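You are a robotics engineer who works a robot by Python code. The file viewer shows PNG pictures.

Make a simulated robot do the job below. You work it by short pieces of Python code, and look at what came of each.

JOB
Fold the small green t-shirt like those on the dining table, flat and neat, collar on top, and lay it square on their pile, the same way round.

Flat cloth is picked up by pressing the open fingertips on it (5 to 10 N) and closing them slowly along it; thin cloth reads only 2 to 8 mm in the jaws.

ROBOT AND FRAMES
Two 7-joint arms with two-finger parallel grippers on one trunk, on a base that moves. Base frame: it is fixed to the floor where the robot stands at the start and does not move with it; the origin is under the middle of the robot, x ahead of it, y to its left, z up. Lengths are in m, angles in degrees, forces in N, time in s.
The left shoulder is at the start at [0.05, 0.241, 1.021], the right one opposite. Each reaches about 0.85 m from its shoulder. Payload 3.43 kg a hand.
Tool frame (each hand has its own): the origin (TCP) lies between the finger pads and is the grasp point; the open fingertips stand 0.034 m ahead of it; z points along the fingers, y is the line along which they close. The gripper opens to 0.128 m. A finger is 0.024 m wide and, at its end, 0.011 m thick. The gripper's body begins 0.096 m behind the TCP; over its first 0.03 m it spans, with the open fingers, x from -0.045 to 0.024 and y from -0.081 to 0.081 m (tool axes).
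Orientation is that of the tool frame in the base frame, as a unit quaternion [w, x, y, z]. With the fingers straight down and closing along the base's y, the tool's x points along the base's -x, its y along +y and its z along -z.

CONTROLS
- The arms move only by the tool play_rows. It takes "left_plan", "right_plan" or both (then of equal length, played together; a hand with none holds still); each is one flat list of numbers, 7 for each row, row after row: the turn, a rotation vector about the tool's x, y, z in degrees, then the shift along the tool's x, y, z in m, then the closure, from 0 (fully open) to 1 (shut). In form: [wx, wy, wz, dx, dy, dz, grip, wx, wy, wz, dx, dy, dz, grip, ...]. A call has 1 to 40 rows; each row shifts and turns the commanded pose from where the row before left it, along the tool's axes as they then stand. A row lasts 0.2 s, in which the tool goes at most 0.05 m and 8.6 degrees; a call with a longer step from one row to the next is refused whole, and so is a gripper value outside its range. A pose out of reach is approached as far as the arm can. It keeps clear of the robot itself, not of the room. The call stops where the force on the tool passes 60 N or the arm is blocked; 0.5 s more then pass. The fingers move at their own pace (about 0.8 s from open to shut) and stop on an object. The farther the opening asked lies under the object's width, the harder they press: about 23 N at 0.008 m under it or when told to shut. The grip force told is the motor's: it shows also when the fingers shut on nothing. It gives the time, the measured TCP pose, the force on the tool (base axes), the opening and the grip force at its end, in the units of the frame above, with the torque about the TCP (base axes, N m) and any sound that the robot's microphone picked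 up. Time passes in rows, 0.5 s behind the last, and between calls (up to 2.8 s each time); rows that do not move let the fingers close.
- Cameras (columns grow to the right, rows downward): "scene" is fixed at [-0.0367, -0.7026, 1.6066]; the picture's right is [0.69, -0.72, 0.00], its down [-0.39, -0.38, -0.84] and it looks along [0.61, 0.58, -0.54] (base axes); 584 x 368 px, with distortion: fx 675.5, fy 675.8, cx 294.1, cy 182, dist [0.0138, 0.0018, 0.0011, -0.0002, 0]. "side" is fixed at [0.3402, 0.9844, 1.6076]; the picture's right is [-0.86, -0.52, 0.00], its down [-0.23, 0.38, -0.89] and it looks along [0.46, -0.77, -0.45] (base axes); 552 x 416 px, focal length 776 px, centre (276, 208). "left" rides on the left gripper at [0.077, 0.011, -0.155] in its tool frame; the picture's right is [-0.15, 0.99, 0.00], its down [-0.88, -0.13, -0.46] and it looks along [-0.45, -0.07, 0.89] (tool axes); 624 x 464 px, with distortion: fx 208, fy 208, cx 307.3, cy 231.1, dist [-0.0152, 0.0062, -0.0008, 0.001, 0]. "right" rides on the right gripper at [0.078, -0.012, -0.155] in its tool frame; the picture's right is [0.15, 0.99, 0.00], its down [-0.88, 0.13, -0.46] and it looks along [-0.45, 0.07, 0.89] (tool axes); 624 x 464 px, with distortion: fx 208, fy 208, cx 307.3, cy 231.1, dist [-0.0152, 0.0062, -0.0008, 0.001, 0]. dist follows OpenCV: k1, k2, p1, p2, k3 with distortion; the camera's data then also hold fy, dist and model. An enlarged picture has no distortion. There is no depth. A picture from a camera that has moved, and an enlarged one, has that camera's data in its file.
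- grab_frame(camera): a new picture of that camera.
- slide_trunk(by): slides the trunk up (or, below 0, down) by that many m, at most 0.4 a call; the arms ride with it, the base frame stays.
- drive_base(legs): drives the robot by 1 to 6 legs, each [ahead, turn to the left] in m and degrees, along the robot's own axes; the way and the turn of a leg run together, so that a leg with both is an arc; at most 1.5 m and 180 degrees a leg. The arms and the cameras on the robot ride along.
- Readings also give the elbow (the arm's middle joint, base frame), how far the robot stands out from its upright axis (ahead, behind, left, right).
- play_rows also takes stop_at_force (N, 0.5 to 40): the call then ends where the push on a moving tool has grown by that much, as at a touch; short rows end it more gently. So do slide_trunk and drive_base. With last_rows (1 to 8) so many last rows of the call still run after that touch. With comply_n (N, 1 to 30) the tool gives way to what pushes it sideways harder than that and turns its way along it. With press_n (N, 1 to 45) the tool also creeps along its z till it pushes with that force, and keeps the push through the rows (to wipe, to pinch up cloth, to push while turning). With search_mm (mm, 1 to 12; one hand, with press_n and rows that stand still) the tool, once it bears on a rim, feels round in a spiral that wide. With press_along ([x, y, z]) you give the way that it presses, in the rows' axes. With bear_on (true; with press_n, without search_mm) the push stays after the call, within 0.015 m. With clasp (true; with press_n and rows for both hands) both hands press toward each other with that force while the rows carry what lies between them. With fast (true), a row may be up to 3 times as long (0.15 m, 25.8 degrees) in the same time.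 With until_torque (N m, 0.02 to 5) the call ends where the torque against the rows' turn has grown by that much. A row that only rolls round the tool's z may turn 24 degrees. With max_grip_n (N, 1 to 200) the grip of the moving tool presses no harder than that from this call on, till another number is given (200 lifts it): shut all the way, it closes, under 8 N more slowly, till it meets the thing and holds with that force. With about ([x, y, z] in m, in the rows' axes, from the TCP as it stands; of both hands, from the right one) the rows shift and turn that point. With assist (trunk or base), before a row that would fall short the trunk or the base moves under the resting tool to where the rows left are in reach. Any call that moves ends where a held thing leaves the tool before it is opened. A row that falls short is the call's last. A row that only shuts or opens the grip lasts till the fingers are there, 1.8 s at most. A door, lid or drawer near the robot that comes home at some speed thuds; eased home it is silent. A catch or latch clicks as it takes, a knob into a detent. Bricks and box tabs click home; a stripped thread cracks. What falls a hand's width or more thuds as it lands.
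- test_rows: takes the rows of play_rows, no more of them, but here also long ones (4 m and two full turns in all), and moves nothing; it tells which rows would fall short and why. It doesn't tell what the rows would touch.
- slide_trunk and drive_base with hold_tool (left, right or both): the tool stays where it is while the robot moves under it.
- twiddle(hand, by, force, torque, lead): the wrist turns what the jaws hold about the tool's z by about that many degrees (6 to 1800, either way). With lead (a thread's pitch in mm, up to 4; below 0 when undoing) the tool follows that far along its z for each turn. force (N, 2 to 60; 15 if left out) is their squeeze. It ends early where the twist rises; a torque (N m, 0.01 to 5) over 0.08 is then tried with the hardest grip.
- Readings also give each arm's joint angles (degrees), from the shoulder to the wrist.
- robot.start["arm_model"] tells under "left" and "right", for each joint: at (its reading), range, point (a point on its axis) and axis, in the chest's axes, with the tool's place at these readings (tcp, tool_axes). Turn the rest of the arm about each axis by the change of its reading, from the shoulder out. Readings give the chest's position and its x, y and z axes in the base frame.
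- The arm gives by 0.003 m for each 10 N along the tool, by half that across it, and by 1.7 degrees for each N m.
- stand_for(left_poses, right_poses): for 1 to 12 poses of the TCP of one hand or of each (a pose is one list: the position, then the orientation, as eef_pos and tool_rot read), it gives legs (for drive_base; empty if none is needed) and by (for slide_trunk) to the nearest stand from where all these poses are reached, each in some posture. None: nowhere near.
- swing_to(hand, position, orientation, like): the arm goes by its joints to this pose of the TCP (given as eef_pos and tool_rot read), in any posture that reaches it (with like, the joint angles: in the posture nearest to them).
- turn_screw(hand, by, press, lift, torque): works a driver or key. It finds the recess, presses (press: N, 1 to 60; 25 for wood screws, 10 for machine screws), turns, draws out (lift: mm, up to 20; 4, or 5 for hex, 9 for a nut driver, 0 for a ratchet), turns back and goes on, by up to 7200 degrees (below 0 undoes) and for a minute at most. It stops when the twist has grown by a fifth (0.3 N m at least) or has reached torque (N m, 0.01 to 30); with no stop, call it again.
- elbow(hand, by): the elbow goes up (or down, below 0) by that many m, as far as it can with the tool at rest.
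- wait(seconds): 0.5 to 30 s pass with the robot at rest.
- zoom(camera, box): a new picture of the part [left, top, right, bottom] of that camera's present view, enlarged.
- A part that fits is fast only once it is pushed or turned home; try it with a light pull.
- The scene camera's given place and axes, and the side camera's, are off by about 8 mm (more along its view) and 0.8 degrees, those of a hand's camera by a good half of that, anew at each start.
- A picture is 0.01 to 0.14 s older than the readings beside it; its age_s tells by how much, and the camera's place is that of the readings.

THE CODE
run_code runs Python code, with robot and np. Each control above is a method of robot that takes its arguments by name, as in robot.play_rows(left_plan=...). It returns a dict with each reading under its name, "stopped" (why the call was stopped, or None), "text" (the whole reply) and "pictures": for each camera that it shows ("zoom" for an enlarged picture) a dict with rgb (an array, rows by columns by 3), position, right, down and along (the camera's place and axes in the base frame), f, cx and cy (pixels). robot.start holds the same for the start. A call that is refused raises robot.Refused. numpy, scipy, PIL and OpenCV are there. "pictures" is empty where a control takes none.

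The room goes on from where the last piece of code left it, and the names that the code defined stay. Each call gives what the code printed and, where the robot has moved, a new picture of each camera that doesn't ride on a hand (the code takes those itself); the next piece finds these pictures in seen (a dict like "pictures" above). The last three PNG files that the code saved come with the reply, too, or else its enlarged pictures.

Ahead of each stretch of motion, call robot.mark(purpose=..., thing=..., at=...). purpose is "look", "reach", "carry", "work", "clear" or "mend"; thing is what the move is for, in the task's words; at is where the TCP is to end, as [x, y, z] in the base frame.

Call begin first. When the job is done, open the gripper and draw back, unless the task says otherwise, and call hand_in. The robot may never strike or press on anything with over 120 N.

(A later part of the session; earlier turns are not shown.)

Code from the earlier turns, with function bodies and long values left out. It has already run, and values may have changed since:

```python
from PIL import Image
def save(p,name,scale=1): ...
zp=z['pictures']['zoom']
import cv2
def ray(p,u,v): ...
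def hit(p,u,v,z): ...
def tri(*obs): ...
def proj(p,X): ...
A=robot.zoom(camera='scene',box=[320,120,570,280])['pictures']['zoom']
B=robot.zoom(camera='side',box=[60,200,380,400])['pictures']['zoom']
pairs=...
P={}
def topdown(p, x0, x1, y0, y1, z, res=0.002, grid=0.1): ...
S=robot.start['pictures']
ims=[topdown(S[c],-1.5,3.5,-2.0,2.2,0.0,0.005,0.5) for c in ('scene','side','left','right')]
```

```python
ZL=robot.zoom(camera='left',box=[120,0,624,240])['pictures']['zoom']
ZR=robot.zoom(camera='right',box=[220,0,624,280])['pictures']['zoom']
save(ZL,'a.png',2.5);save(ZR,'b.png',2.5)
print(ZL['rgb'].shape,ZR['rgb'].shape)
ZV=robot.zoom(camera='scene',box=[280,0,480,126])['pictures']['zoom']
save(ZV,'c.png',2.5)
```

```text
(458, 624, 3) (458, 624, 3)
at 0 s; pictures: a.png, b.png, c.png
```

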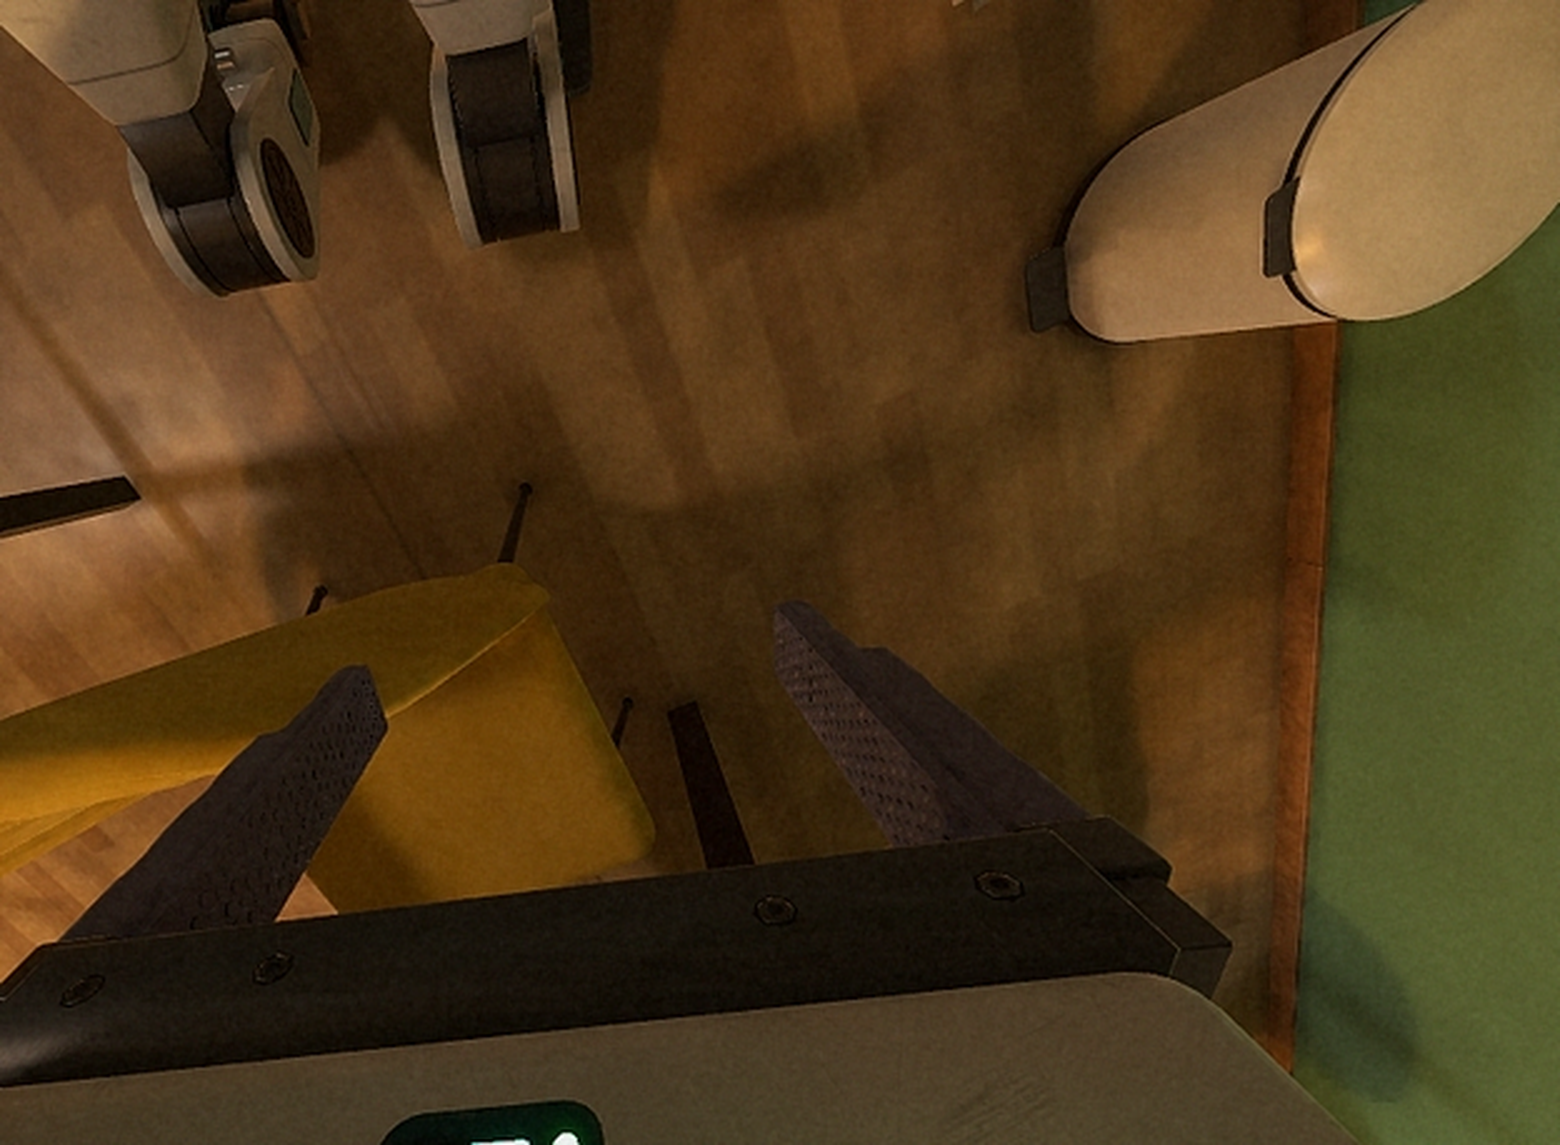

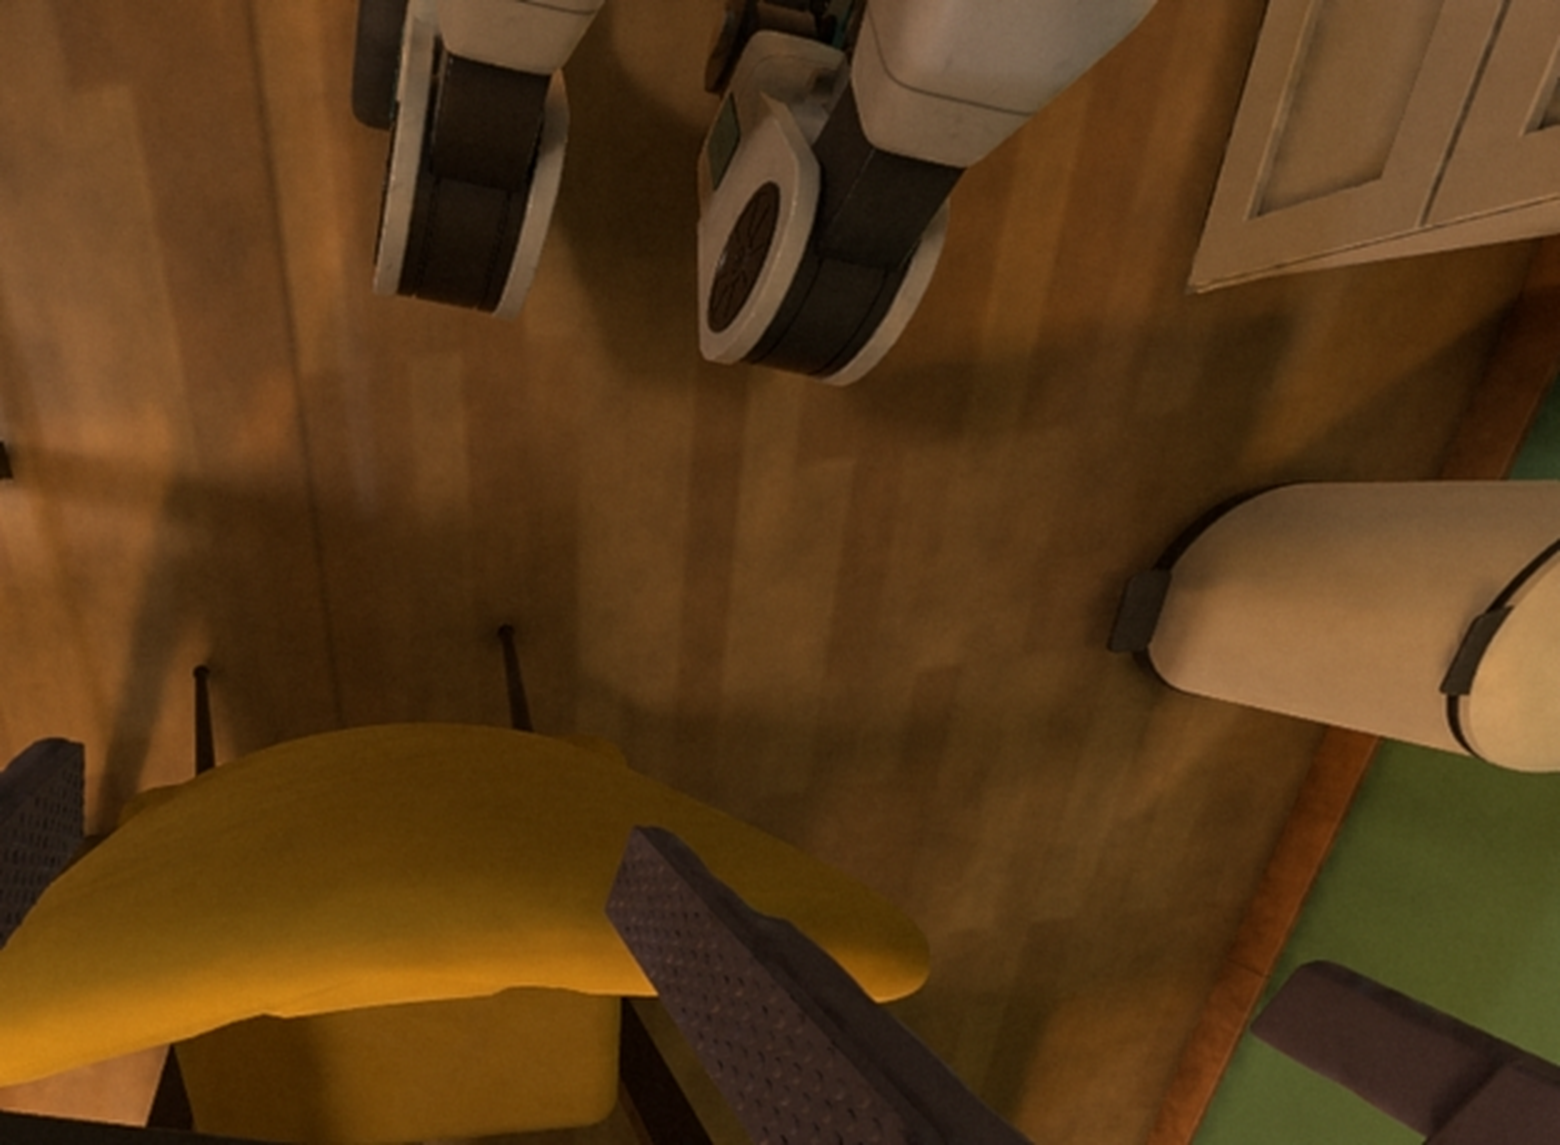

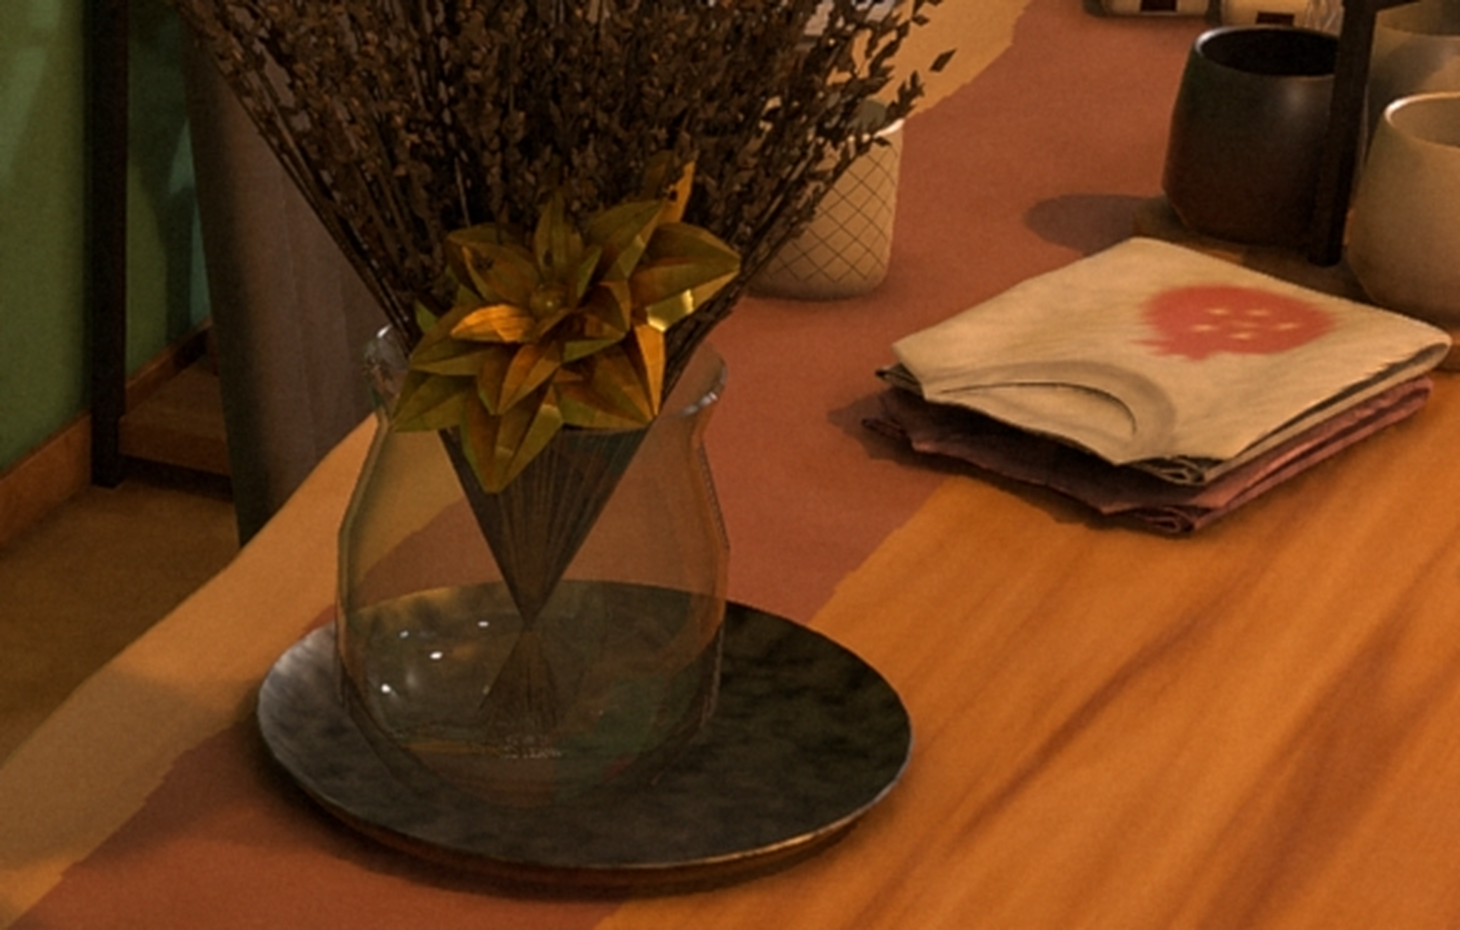

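```python
th=np.radians(17.5)
U=np.array([np.cos(th),np.sin(th),0]);V=np.array([-np.sin(th),np.cos(th),0])
def uv(p): 
    p=np.array(p,float); return np.array([p[:2]@U[:2],p[:2]@V[:2]]+([p[2]] if len(p)>2 else []))
def xy(u,v,z=0): return U*u+V*v+np.array([0,0,z])
def T2(a,b,n):
    x,e=tri((ZL,a[0]/2.5,a[1]/2.5),(ZR,b[0]/2.5,b[1]/2.5)); print(n,x,'uv',uv(x),e)
T2((525,487),(505,630),'chair leg L')
T2((320,592),(201,671),'chair leg R')
T2((1032,330),(1112,648),'pedal')
T2((1265,275),(1443,690),'lid tab')
T2((222,295),(378,292),'R knee outer')
T2((315,277),(512,318),'R knee inner')
T2((474,246),(715,360),'L knee inner')
T2((577,228),(845,384),'L knee outer')
T2((122,125),(445,50),'R thigh end')
T2((527,38),(968,165),'L thigh end')
T2((520,566),(615,748),'seat corner back')
T2((650,845),(612,1115),'seat corner front')
print('cabinet',hit(ZR,1190/2.5,292/2.5,0.05))
print('table leg',hit(ZL,682/2.5,706/2.5,0))
sc=S['scene']
for n,p in {'tcorner':(398,503),'edge1':(580,360),'edge2':(700,285),'edge3':(790,180),'edge4':(830,140),'near1':(710,600),'near2':(1280,780)}.items():
    x=hit(sc,p[0]/2.5,p[1]/2.5,0.76);print(n,x,uv(x))
for n,p in {'edge5':(1030,0),'vase':(530,735),'plateL':(258,705),'plateR':(912,740),'pot':(825,275),'pile1':(1185,532),'pile2':(865,430),'pile3':(1430,400)}.items():
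    x=hit(ZV,p[0]/2.5,p[1]/2.5,0.775 if n[:2] in('va','pl') else 0.76);print(n,x,uv(x))
for n,p in {'shelfleg':(105,485),'wall':(0,540),'chair?':(240,545)}.items():
    x=hit(ZV,p[0]/2.5,p[1]/2.5,0.0);print(n,x,uv(x))
for z in (0.6,0.7,0.8,0.9): print('chair top left',z,hit(sc,425/2.5,700/2.5,z),hit(ZR,925/2.5,965/2.5,z))
# twigs on the vertical plane through the vase
c=hit(ZV,530/2.5,735/2.5,0.775); n_=np.array(sc['along'])*[1,1,0]; n_=(c-sc['position'])*[1,1,0]
for p in [(180,0),(950,55),(560,0),(370,370),(725,370)]:
    o,d=ray(ZV,p[0]/2.5,p[1]/2.5); t=((c-o)@n_)/(d@n_); x=o+t*d; print(p,x,np.linalg.norm((x-c)[:2]))
```

```text
chair leg L [ 0.4418  0.051  -0.0003] uv [ 0.4367 -0.0842 -0.0003] [0.0012, 0.0012]
chair leg R [ 0.5595 -0.3403 -0.0186] uv [ 0.4313 -0.4928 -0.0186] [0.0047, 0.0047]
pedal [0.3402 0.7777 0.0754] uv [0.5583 0.6394 0.0754] [0.0035, 0.0035]
lid tab [0.3257 0.7977 0.3834] uv [0.5504 0.6628 0.3834] [0.003, 0.003]
R knee outer [ 0.1868 -0.1763  0.3435] uv [ 0.1252 -0.2243  0.3435] [0.0055, 0.0055]
R knee inner [ 0.1903 -0.0748  0.3623] uv [ 0.159  -0.1285  0.3623] [0.0047, 0.0047]
L knee inner [0.1927 0.0812 0.3726] uv [0.2081 0.0195 0.3726] [0.0026, 0.0026]
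L knee outer [0.1958 0.1765 0.3884] uv [0.2399 0.1095 0.3884] [0.0029, 0.0029]
R thigh end [ 0.0935 -0.1581  0.458 ] uv [ 0.0416 -0.179   0.458 ] [0.007, 0.007]
L thigh end [0.1006 0.156  0.4775] uv [0.1428 0.1185 0.4775] [0.0043, 0.0043]
seat corner back [0.4765 0.0752 0.427 ] uv [ 0.477  -0.0716  0.427 ] [0.0005, 0.0005]
seat corner front [0.834  0.1735 0.4598] uv [ 0.8475 -0.0853  0.4598] [0.0044, 0.0044]
cabinet [-0.0016  0.6737  0.05  ]
table leg [0.8678 0.2724 0.    ]
tcorner [0.6476 0.3684 0.76  ] [0.7284 0.1566 0.76  ]
edge1 [0.9303 0.4438 0.76  ] [1.0207 0.1435 0.76  ]
edge2 [1.1325 0.4733 0.76  ] [1.2224 0.1109 0.76  ]
edge3 [1.4114 0.5934 0.76  ] [1.5245 0.1416 0.76  ]
edge4 [1.5426 0.6424 0.76  ] [1.6644 0.1488 0.76  ]
near1 [0.7392 0.0707 0.76  ] [ 0.7262 -0.1548  0.76  ]
near2 [ 0.8719 -0.3678  0.76  ] [ 0.7209 -0.613   0.76  ]
edge5 [2.2305 0.7725 0.76  ] [2.3596 0.0661 0.76  ]
vase [1.3134 0.3664 0.775 ] [ 1.3628 -0.0455  0.775 ]
plateL [1.2608 0.4594 0.775 ] [1.3405 0.059  0.775 ]
plateR [1.4112 0.2582 0.775 ] [ 1.4235 -0.1781  0.775 ]
pot [1.8181 0.6025 0.76  ] [1.9152 0.0279 0.76  ]
pile1 [1.6807 0.3107 0.76  ] [ 1.6964 -0.2091  0.76  ]
pile2 [1.6773 0.4752 0.76  ] [ 1.7425 -0.0512  0.76  ]
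pile3 [1.8809 0.3132 0.76  ] [ 1.888  -0.2669  0.76  ]
shelfleg [2.6901 1.9123 0.    ] [3.1406 1.0149 0.    ]
wall [2.5518 1.8962 0.    ] [3.0039 1.0411 0.    ]
chair? [2.6776 1.7509 0.    ] [3.0802 0.8647 0.    ]
chair top left 0.6 [0.6047 0.2991 0.6   ] [0.559  0.2786 0.6   ]
chair top left 0.7 [0.541  0.1996 0.7   ] [0.5125 0.186  0.7   ]
chair top left 0.8 [0.4773 0.1001 0.8   ] [0.4661 0.0934 0.8   ]
chair top left 0.9 [0.4136 0.0005 0.9   ] [0.4197 0.0007 0.9   ]
(180, 0) [1.2283 0.4738 1.0563] 0.13696872743254862
(950, 55) [1.397  0.2608 1.0449] 0.13463808839763067
(560, 0) [1.3116 0.3686 1.0603] 0.0028075099115600012
(370, 370) [1.2727 0.4178 0.9203] 0.06559464873137365
(725, 370) [1.3532 0.3161 0.9253] 0.06412171847182276
at 0 s; pictures: none, as the robot has not moved
```

```python
for n,p in {'sh_L':(118,388),'neck_L':(195,508),'neck_R':(610,650),'sh_R':(875,637),'fold_R':(1350,365),'fold_L':(650,146),'print':(890,330),'printL':(680,300),'printR':(1105,330)}.items():
    print(n,hit(zp,p[0]/2.5,p[1]/2.5,0.793))
for n,p in {'hem_L':(80,447),'hem_R':(812,688)}.items():
    print(n,hit(zp,p[0]/2.5,p[1]/2.5,0.781))
for n,p in {'b_hem_L':(50,555),'b_hem_R':(795,795),'b_fold_R':(1312,490)}.items():
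    print(n,hit(zp,p[0]/2.5,p[1]/2.5,0.765))
Image.fromarray(topdown(zp,1.6,2.0,0.22,0.6,0.793,0.0005,0.05)).save('a.png')
Image.fromarray(topdown(A,0.78,1.38,-0.38,0.22,0.763,0.0007,0.05)).save('b.png')
Image.fromarray(topdown(B,0.78,1.38,-0.38,0.22,0.763,0.0007,0.05)).save('c.png')
```

```text
sh_L [1.6961 0.4774 0.793 ]
neck_L [1.6557 0.4295 0.793 ]
neck_R [1.6526 0.3318 0.793 ]
sh_R [1.6926 0.2992 0.793 ]
fold_R [1.8764 0.3074 0.793 ]
fold_L [1.8834 0.4778 0.793 ]
print [1.829 0.384 0.793]
printL [1.8136 0.4237 0.793 ]
printR [1.8589 0.3529 0.793 ]
hem_L [1.6908 0.4815 0.781 ]
hem_R [1.6887 0.309  0.781 ]
b_hem_L [1.6741 0.4748 0.765 ]
b_hem_R [1.6764 0.3024 0.765 ]
b_fold_R [1.8774 0.312  0.765 ]
at 0 s; pictures: a.png, b.png, c.png
```

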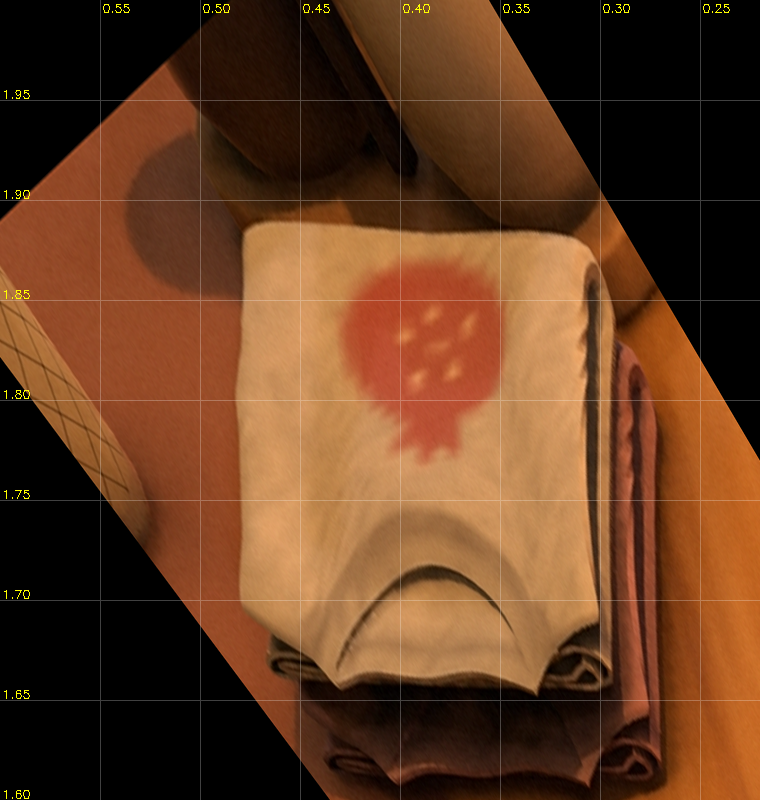

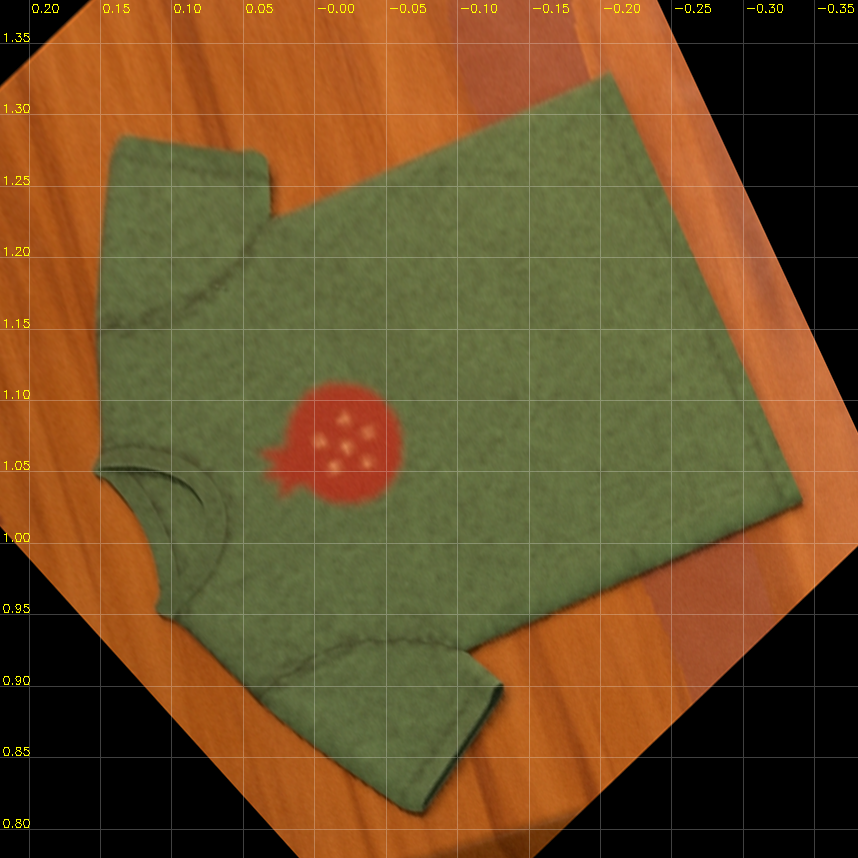

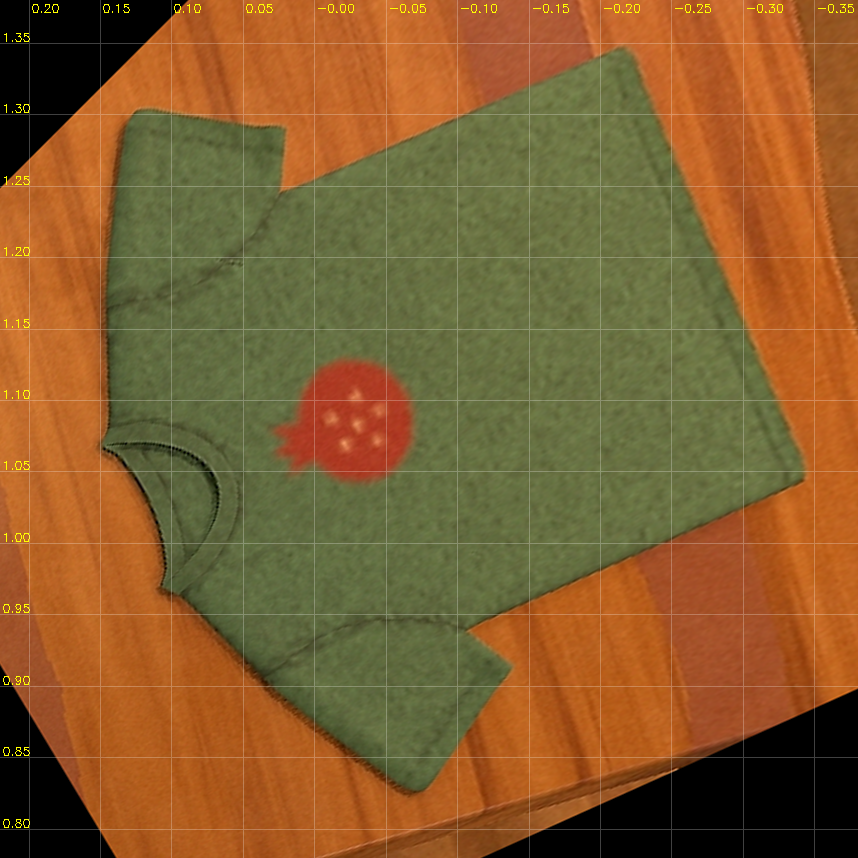

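```python
from scipy.spatial.transform import Rotation as Rot, Slerp
from scipy.optimize import least_squares
def q2R(q): return Rot.from_quat([q[1],q[2],q[3],q[0]]).as_matrix()
def R2q(R):
    q=Rot.from_matrix(R).as_quat(); return [float(q[3]),float(q[0]),float(q[1]),float(q[2])]
AM=robot.start['arm_model']
def fk(h,q):
    m=AM[h]; R=np.eye(3); t=np.zeros(3); pts=[]
    for i in range(7):
        p=np.array(m['point'][i]); a=np.array(m['axis'][i]); a=a/np.linalg.norm(a)
        pts.append(R@p+t)
        Ri=Rot.from_rotvec(a*np.radians(q[i]-m['at'][i])).as_matrix()
        t=t+R@(p-Ri@p); R=R@Ri
    return R@np.array(m['tcp'])+t, R@np.array(m['tool_axes']).T, np.array(pts)
def ik(h,p,R,q0=None,w=0.0002,qref=None):
    m=AM[h]; lo=np.array(m['range'])[:,0]+3; hi=np.array(m['range'])[:,1]-3
    q0=np.clip(np.array(m['at'] if q0 is None else q0,float),lo+0.1,hi-0.1)
    qr=q0 if qref is None else np.array(qref)
    def f(q):
        P_,R_,_=fk(h,q)
        return np.r_[(P_-p)*10,Rot.from_matrix(R_@R.T).as_rotvec()*2,(q-qr)*w]
    r=least_squares(f,q0,bounds=(lo,hi))
    e=f(r.x); return r.x,np.linalg.norm(e[:3])/10,np.degrees(np.linalg.norm(e[3:6])/2)
st=dict(robot.start)
def upd(r):
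    for k,v in r.items():
        if k!='pictures': st[k]=v
    return r
def pose(h): return np.array(st[h+'_eef_pos'],float),q2R(st[h+'_tool_rot'])
def show(r=None):
    if r is not None: upd(r)
    print('t',st['t'],'stopped',st.get('stopped'),'base',st['robot x, y, heading'],'uv',uv(st['robot x, y, heading'][:2]),'chest z',st['chest position'][2],'out',st['stands out'])
    for h in('left','right'):
        print(' ',h,'tcp uv',uv(st[h+'_eef_pos']),'F',st[h+'_wrist_force'],'gap',st[h+'_finger_gap'],'gf',st[h+'_gripper_force'],'elb uv',uv(st[h+'_elbow']),'q',st[h+'_joint angles'])
print(fk('left',AM['left']['at'])[:2])
print(uv(P['col_far']),uv(P['col_near']),uv(P['hem_far']),uv(P['hem_near']))
robot.mark(purpose='reach',thing='green t-shirt',at=[0.83,0.45,1.0])
r=robot.slide_trunk(by=0.08); show(r)
r=robot.drive_base(legs=[[0.0,50]]); show(r); print(r['text'])
L=robot.grab_frame(camera='left')['pictures']['left']; R_=robot.grab_frame(camera='right')['pictures']['right']
save(L,'l.png',1.6);save(R_,'r.png',1.6)
```

```text
(array([ 0.4137,  0.1519, -0.0774]), array([[-1.    , -0.0023, -0.0004],
       [-0.0023,  1.    , -0.0015],
       [ 0.0004, -0.0015, -1.    ]]))
[ 1.0576 -0.1692  0.7639] [ 0.9488 -0.1818  0.763 ] [ 1.2136 -0.5987  0.7648] [ 0.8889 -0.6375  0.7608]
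t 1.6 stopped None base [0.0007, 0.0019, -0.4] uv [0.0012 0.0016] chest z 1.1005 out [0.46, 0.28, 0.48, 0.5]
  left tcp uv [0.4405 0.0206 1.0234] F [-0.4, -0.8, 0.9] gap 0.1281 gf 0.1 elb uv [0.3915 0.3138 1.214 ] q [116.5, 38.3, -93.7, 104.1, -66.6, 97.2, -113.2]
  right tcp uv [ 0.3338 -0.2872  1.0234] F [0.4, -0.1, -0.3] gap 0.1281 gf 0.1 elb uv [ 0.12  -0.494  1.218] q [119.4, 42.3, -96.6, 107.1, -65.3, 96.5, -115.0]
t 4.3 stopped None base [0.0013, -0.0023, 49.7] uv [ 0.0005 -0.0026] chest z 1.1005 out [0.46, 0.28, 0.48, 0.5]
  left tcp uv [0.269  0.3492 1.0232] F [0.4, -0.8, 2.0] gap 0.1281 gf 0.0 elb uv [0.0136 0.5021 1.213 ] q [116.5, 38.3, -93.7, 104.1, -66.6, 97.2, -113.2]
  right tcp uv [0.4352 0.069  1.0238] F [0.0, 0.1, -1.3] gap 0.1281 gf 0.1 elb uv [ 0.4535 -0.2279  1.218 ] q [119.4, 42.2, -96.5, 106.9, -65.3, 96.5, -115.1]
t: 4.3
left_eef_pos: [0.1516, 0.4139, 1.0232]
left_tool_rot: [0.0, -0.421, 0.907, -0.001]
left_wrist_force: [0.4, -0.8, 2.0]
left_ft_torque: [0.2, 0.15, 0.13]
left_finger_gap: 0.1281
left_gripper_force: 0.0
left_joint angles: [116.5, 38.3, -93.7, 104.1, -66.6, 97.2, -113.2]
left_elbow: [-0.138, 0.483, 1.213]
right_eef_pos: [0.3943, 0.1967, 1.0238]
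right_tool_rot: [0.0, -0.42, 0.907, 0.0]
right_wrist_force: [0.0, 0.1, -1.3]
right_ft_torque: [-0.06, -0.06, -0.01]
right_finger_gap: 0.1281
right_gripper_force: 0.1
right_joint angles: [119.4, 42.2, -96.5, 106.9, -65.3, 96.5, -115.1]
right_elbow: [0.501, -0.081, 1.218]
trunk travel left (down, up): [-0.272, 0.129]
robot x, y, heading: [0.0013, -0.0023, 49.7]
stands out: [0.46, 0.28, 0.48, 0.5]
chest position: [0.0001, -0.0001, 1.1005]
chest axes: [[0.6471, 0.7624, 0.0], [-0.7624, 0.6471, 0.0002], [0.0001, -0.0001, 1.0]]
at 4 s; pictures: scene, side, l.png, r.png
```

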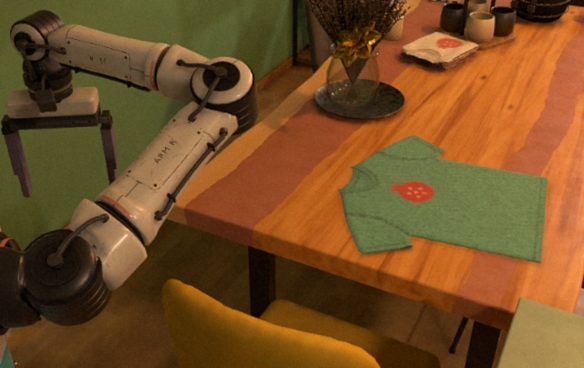

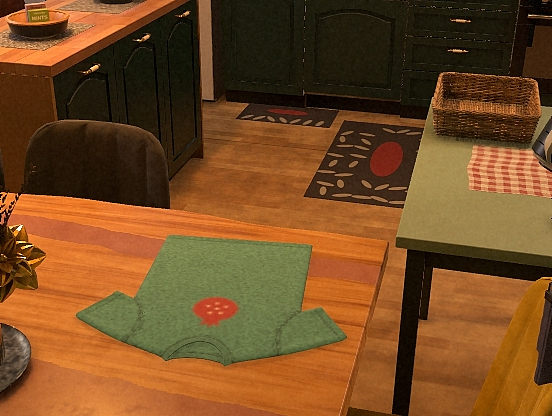

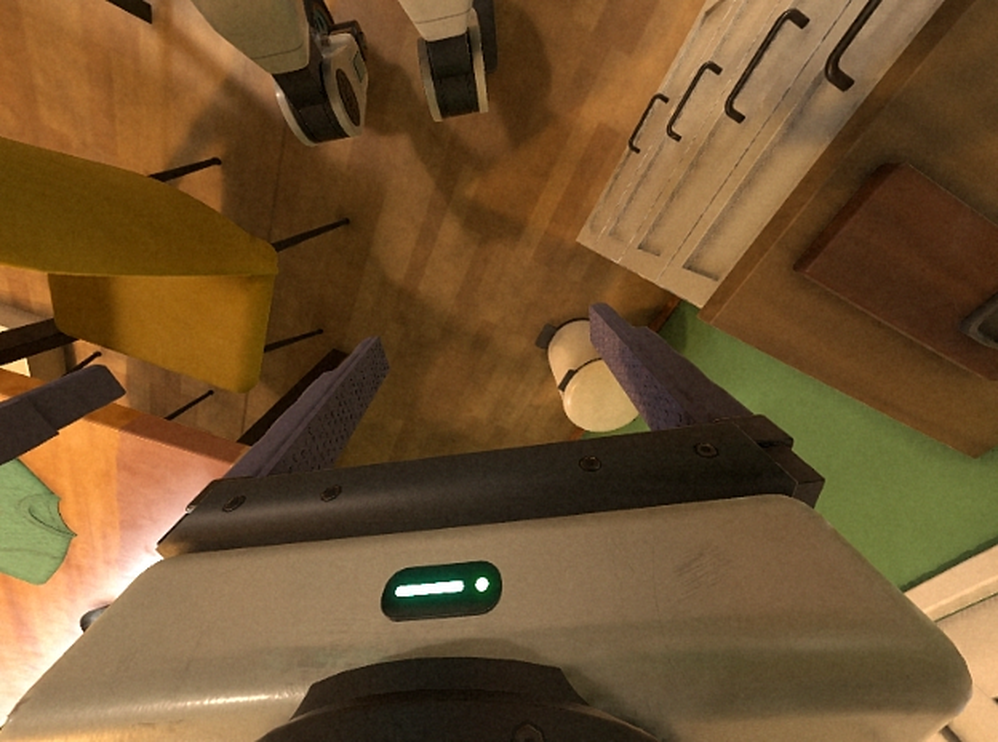

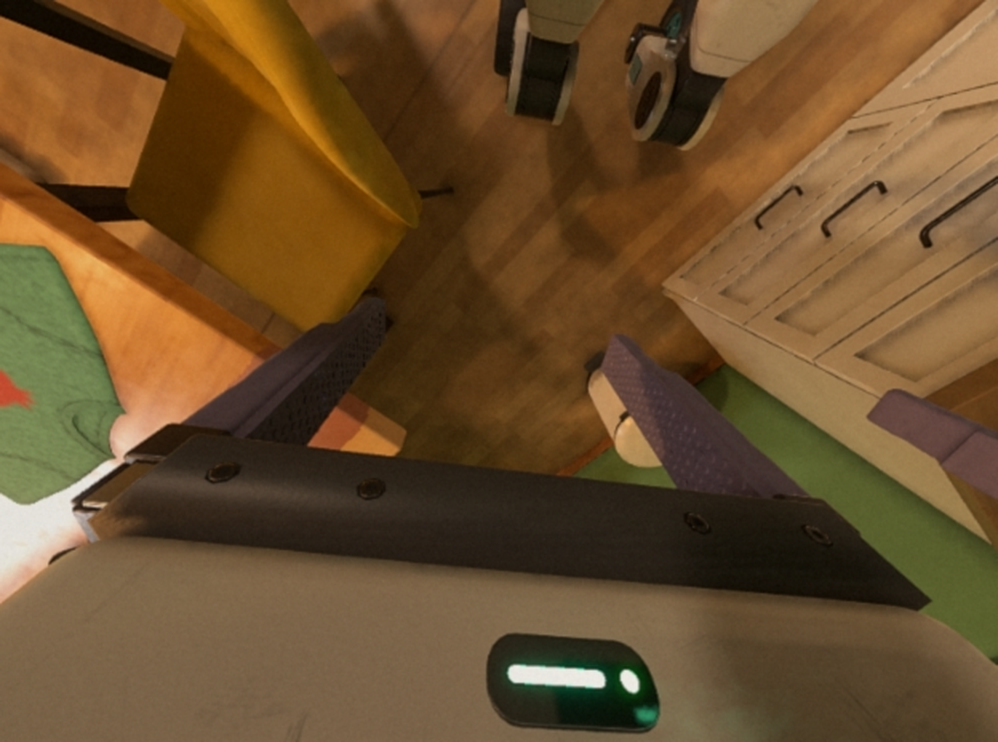

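```python
def T3(a,b,n,s=1.6):
    x,e=tri((L,a[0]/s,a[1]/s),(R_,b[0]/s,b[1]/s)); print(n,'uv',uv(x),e)
T3((578,241),(664,287),'cab foot')
T3((738,120),(926,243),'handle')
T3((347,221),(453,190),'chair leg')
T3((72,535),(122,412),'neck')
def hitv(p,u_,v_,vv):
    o,d=ray(p,u_,v_); t=(vv-o@V)/(d@V); return uv(o+t*d)
print('top corner',hitv(L,700/1.6,316/1.6,0.62),'top back',hitv(L,978/1.6,456/1.6,1.07))
for p in[(903,588),(997,540),(940,622),(997,590),(990,735)]: print('white',hitv(L,p[0]/1.6,p[1]/1.6,1.07))
for p in[(795,268),(890,165),(965,320)]: print('board',uv(hit(L,p[0]/1.6,p[1]/1.6,0.92)))
print('corner',uv(hit(R_,405/1.6,432/1.6,0.76)))
Z=robot.zoom(camera='left',box=[400,60,624,464])['pictures']['zoom']; save(Z,'a.png',1.6)
Z=robot.zoom(camera='right',box=[260,0,480,120])['pictures']['zoom']; save(Z,'b.png',1.6)
def topuv(p,u0,u1,v0,v1,z,res=0.002,grid=0.1):
    # picture: up = -v (away from the aisle), left = +u  (as the robot sees the table from the aisle)
    vs=np.arange(v0,v1,res); us=np.arange(u1,u0,-res)
    Vv,Uu=np.meshgrid(vs,us,indexing='ij')
    pts=Uu.ravel()[:,None]*U+Vv.ravel()[:,None]*V+np.array([0,0,z])
    w=proj(p,pts).astype(np.float32)
    dep=(pts-np.array(p['position']))@np.array(p['along']); w[dep<0.02]=-10
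    im=cv2.remap(np.ascontiguousarray(p['rgb']),w[:,0].reshape(Vv.shape),w[:,1].reshape(Vv.shape),cv2.INTER_CUBIC)
    if grid:
        ov=im.copy()
        for g in np.arange(np.ceil(v0/grid)*grid,v1,grid):
            r=int(round((g-v0)/res)); cv2.line(ov,(0,r),(im.shape[1],r),(255,255,255),1)
            for I in(im,ov): cv2.putText(I,'%.2f'%g,(2,r-2),0,0.4,(255,255,0),1)
        for g in np.arange(np.ceil(u0/grid)*grid,u1,grid):
            c=int(round((u1-g)/res)); cv2.line(ov,(c,0),(c,im.shape[0]),(255,255,255),1)
            for I in(im,ov): cv2.putText(I,'%.2f'%g,(c+2,12),0,0.4,(255,255,0),1)
        im=cv2.addWeighted(im,0.78,ov,0.22,0)
    return im
Image.fromarray(np.hstack([topuv(L,-0.4,1.4,-0.6,1.3,0.0,0.0025,0.1),topuv(R_,-0.4,1.4,-0.6,1.3,0.0,0.0025,0.1)])).save('c.png')
```

```text
cab foot uv [0.1974 0.6059 0.0985] [0.0047, 0.0047]
handle uv [-0.0314  0.5885  0.6141] [0.0003, 0.0003]
chair leg uv [ 0.4361 -0.086   0.0152] [0.0051, 0.0051]
neck uv [ 1.062  -0.233   0.7238] [0.0368, 0.0368]
top corner [0.2105 0.62   0.7626] top back [0.2146 1.07   0.8196]
white [0.4157 1.07   0.8941]
white [0.2923 1.07   0.8966]
white [0.4158 1.07   0.9365]
white [0.3407 1.07   0.9327]
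white [0.4728 1.07   1.0226]
board [0.146  0.5467 0.92  ]
board [0.0711 0.5517 0.92  ]
board [0.1214 0.7049 0.92  ]
corner [0.7101 0.1273 0.76  ]
at 4 s; pictures: a.png, b.png, c.png
```

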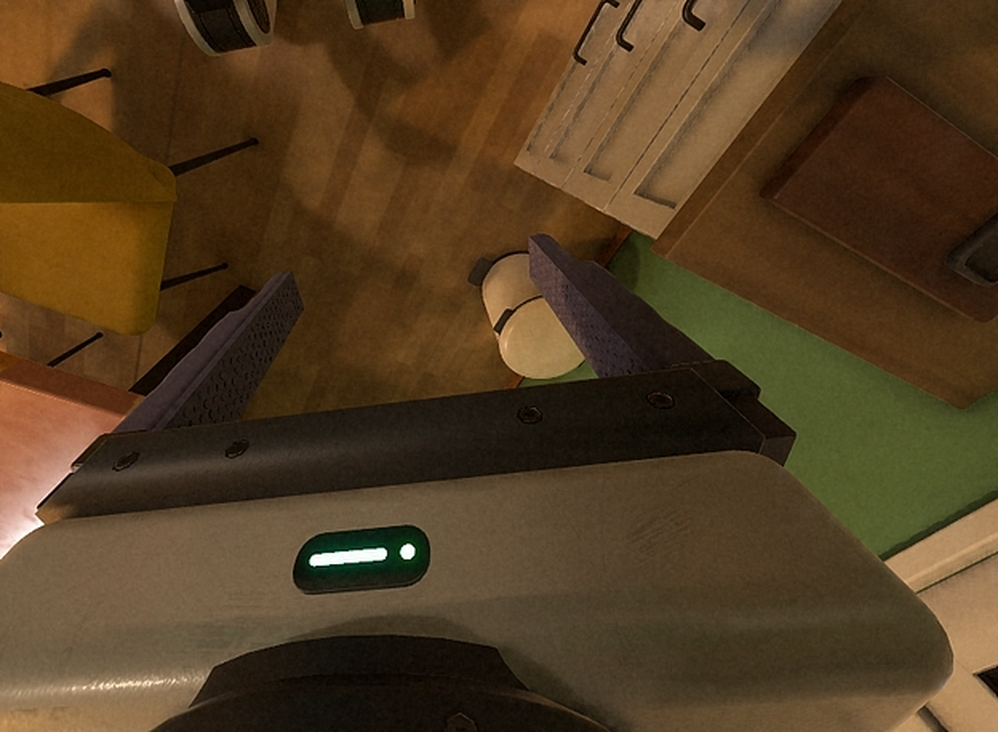

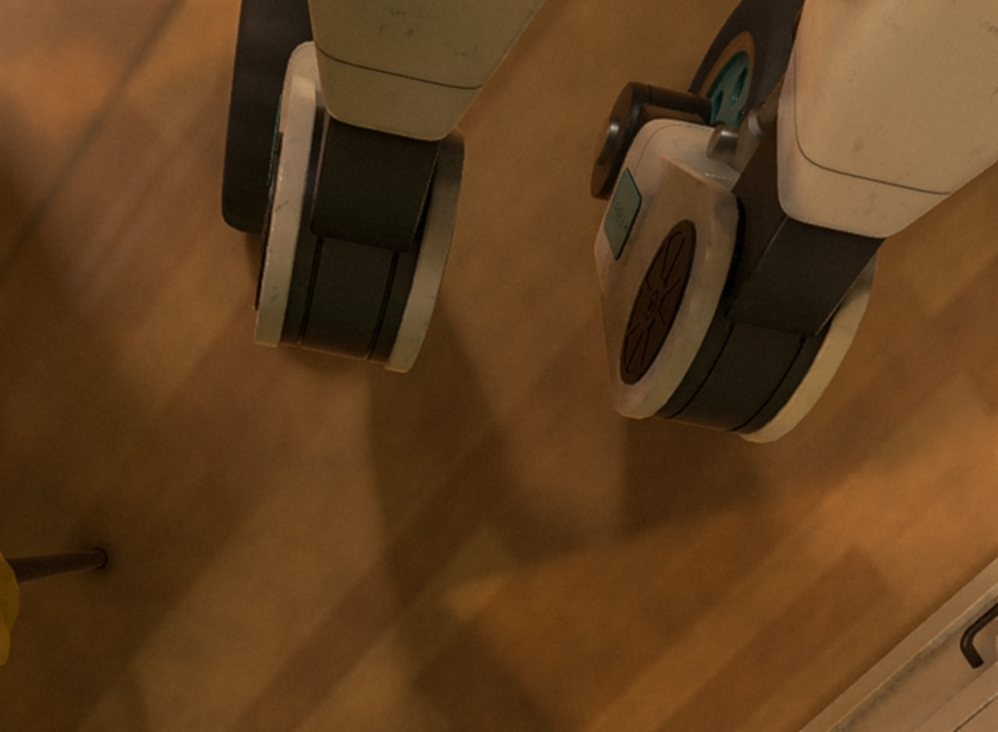

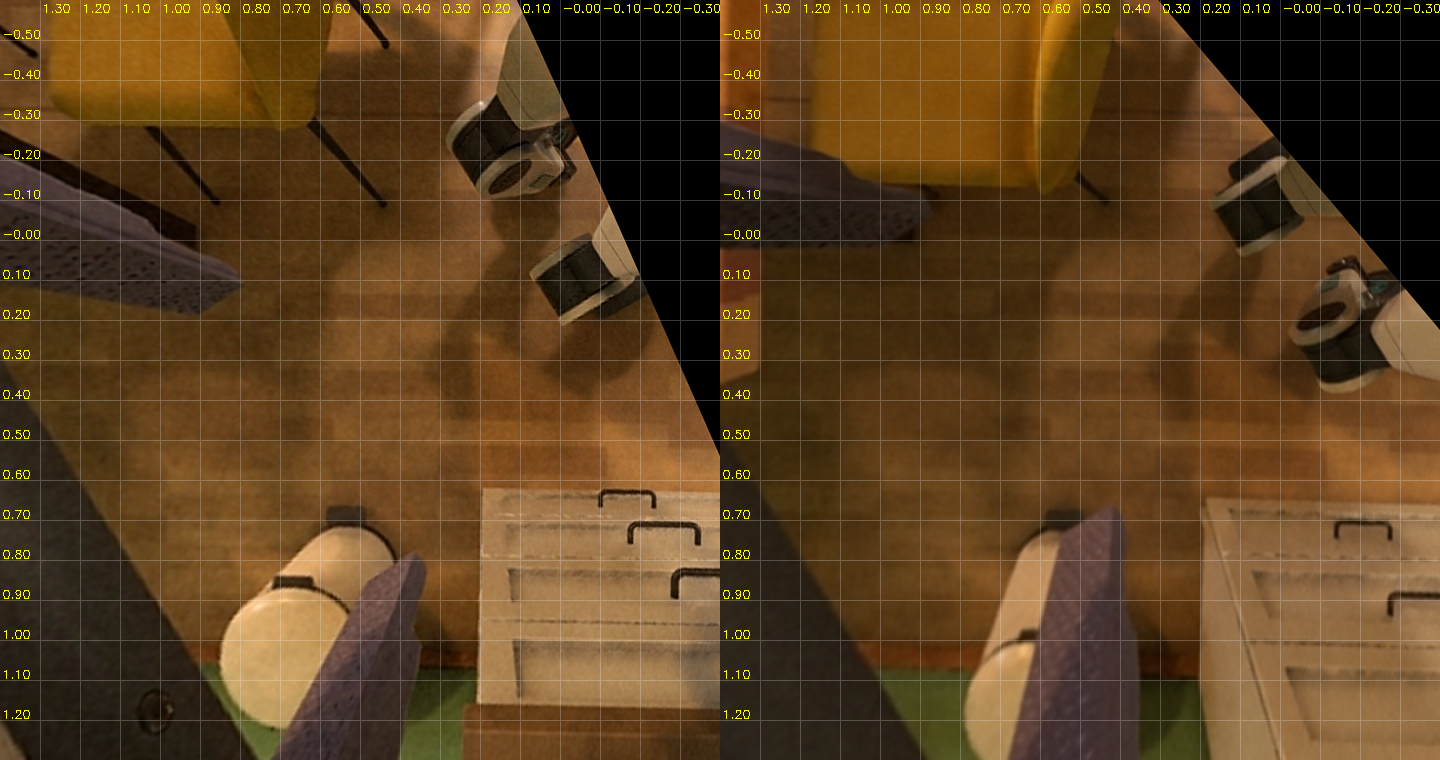

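```python
robot.mark(purpose='reach',thing='green t-shirt',at=[0.55,0.88,1.02])
r=robot.drive_base(legs=[[0.61,0]]); show(r)
L=robot.grab_frame(camera='left')['pictures']['left']; R_=robot.grab_frame(camera='right')['pictures']['right']
Sc=robot.grab_frame(camera='scene')['pictures']['scene']
save(L,'l.png',1.6);save(R_,'r.png',1.6);save(Sc,'c.png',2.5)
```

```text
t 7.6 stopped None base [0.4015, 0.4695, 50.0] uv [0.5241 0.327 ] chest z 1.1005 out [0.46, 0.28, 0.48, 0.5]
  left tcp uv [0.7907 0.6787 1.0229] F [0.3, -0.4, 2.2] gap 0.1281 gf 0.2 elb uv [0.5345 0.8307 1.213 ] q [116.5, 38.3, -93.7, 104.1, -66.6, 97.2, -113.3]
  right tcp uv [0.9571 0.3988 1.0235] F [1.7, 0.1, -0.4] gap 0.1281 gf 0.1 elb uv [0.9756 0.1013 1.218 ] q [119.4, 42.1, -96.5, 106.9, -65.3, 96.5, -115.1]
at 8 s; pictures: scene, side, l.png, r.png, c.png
```

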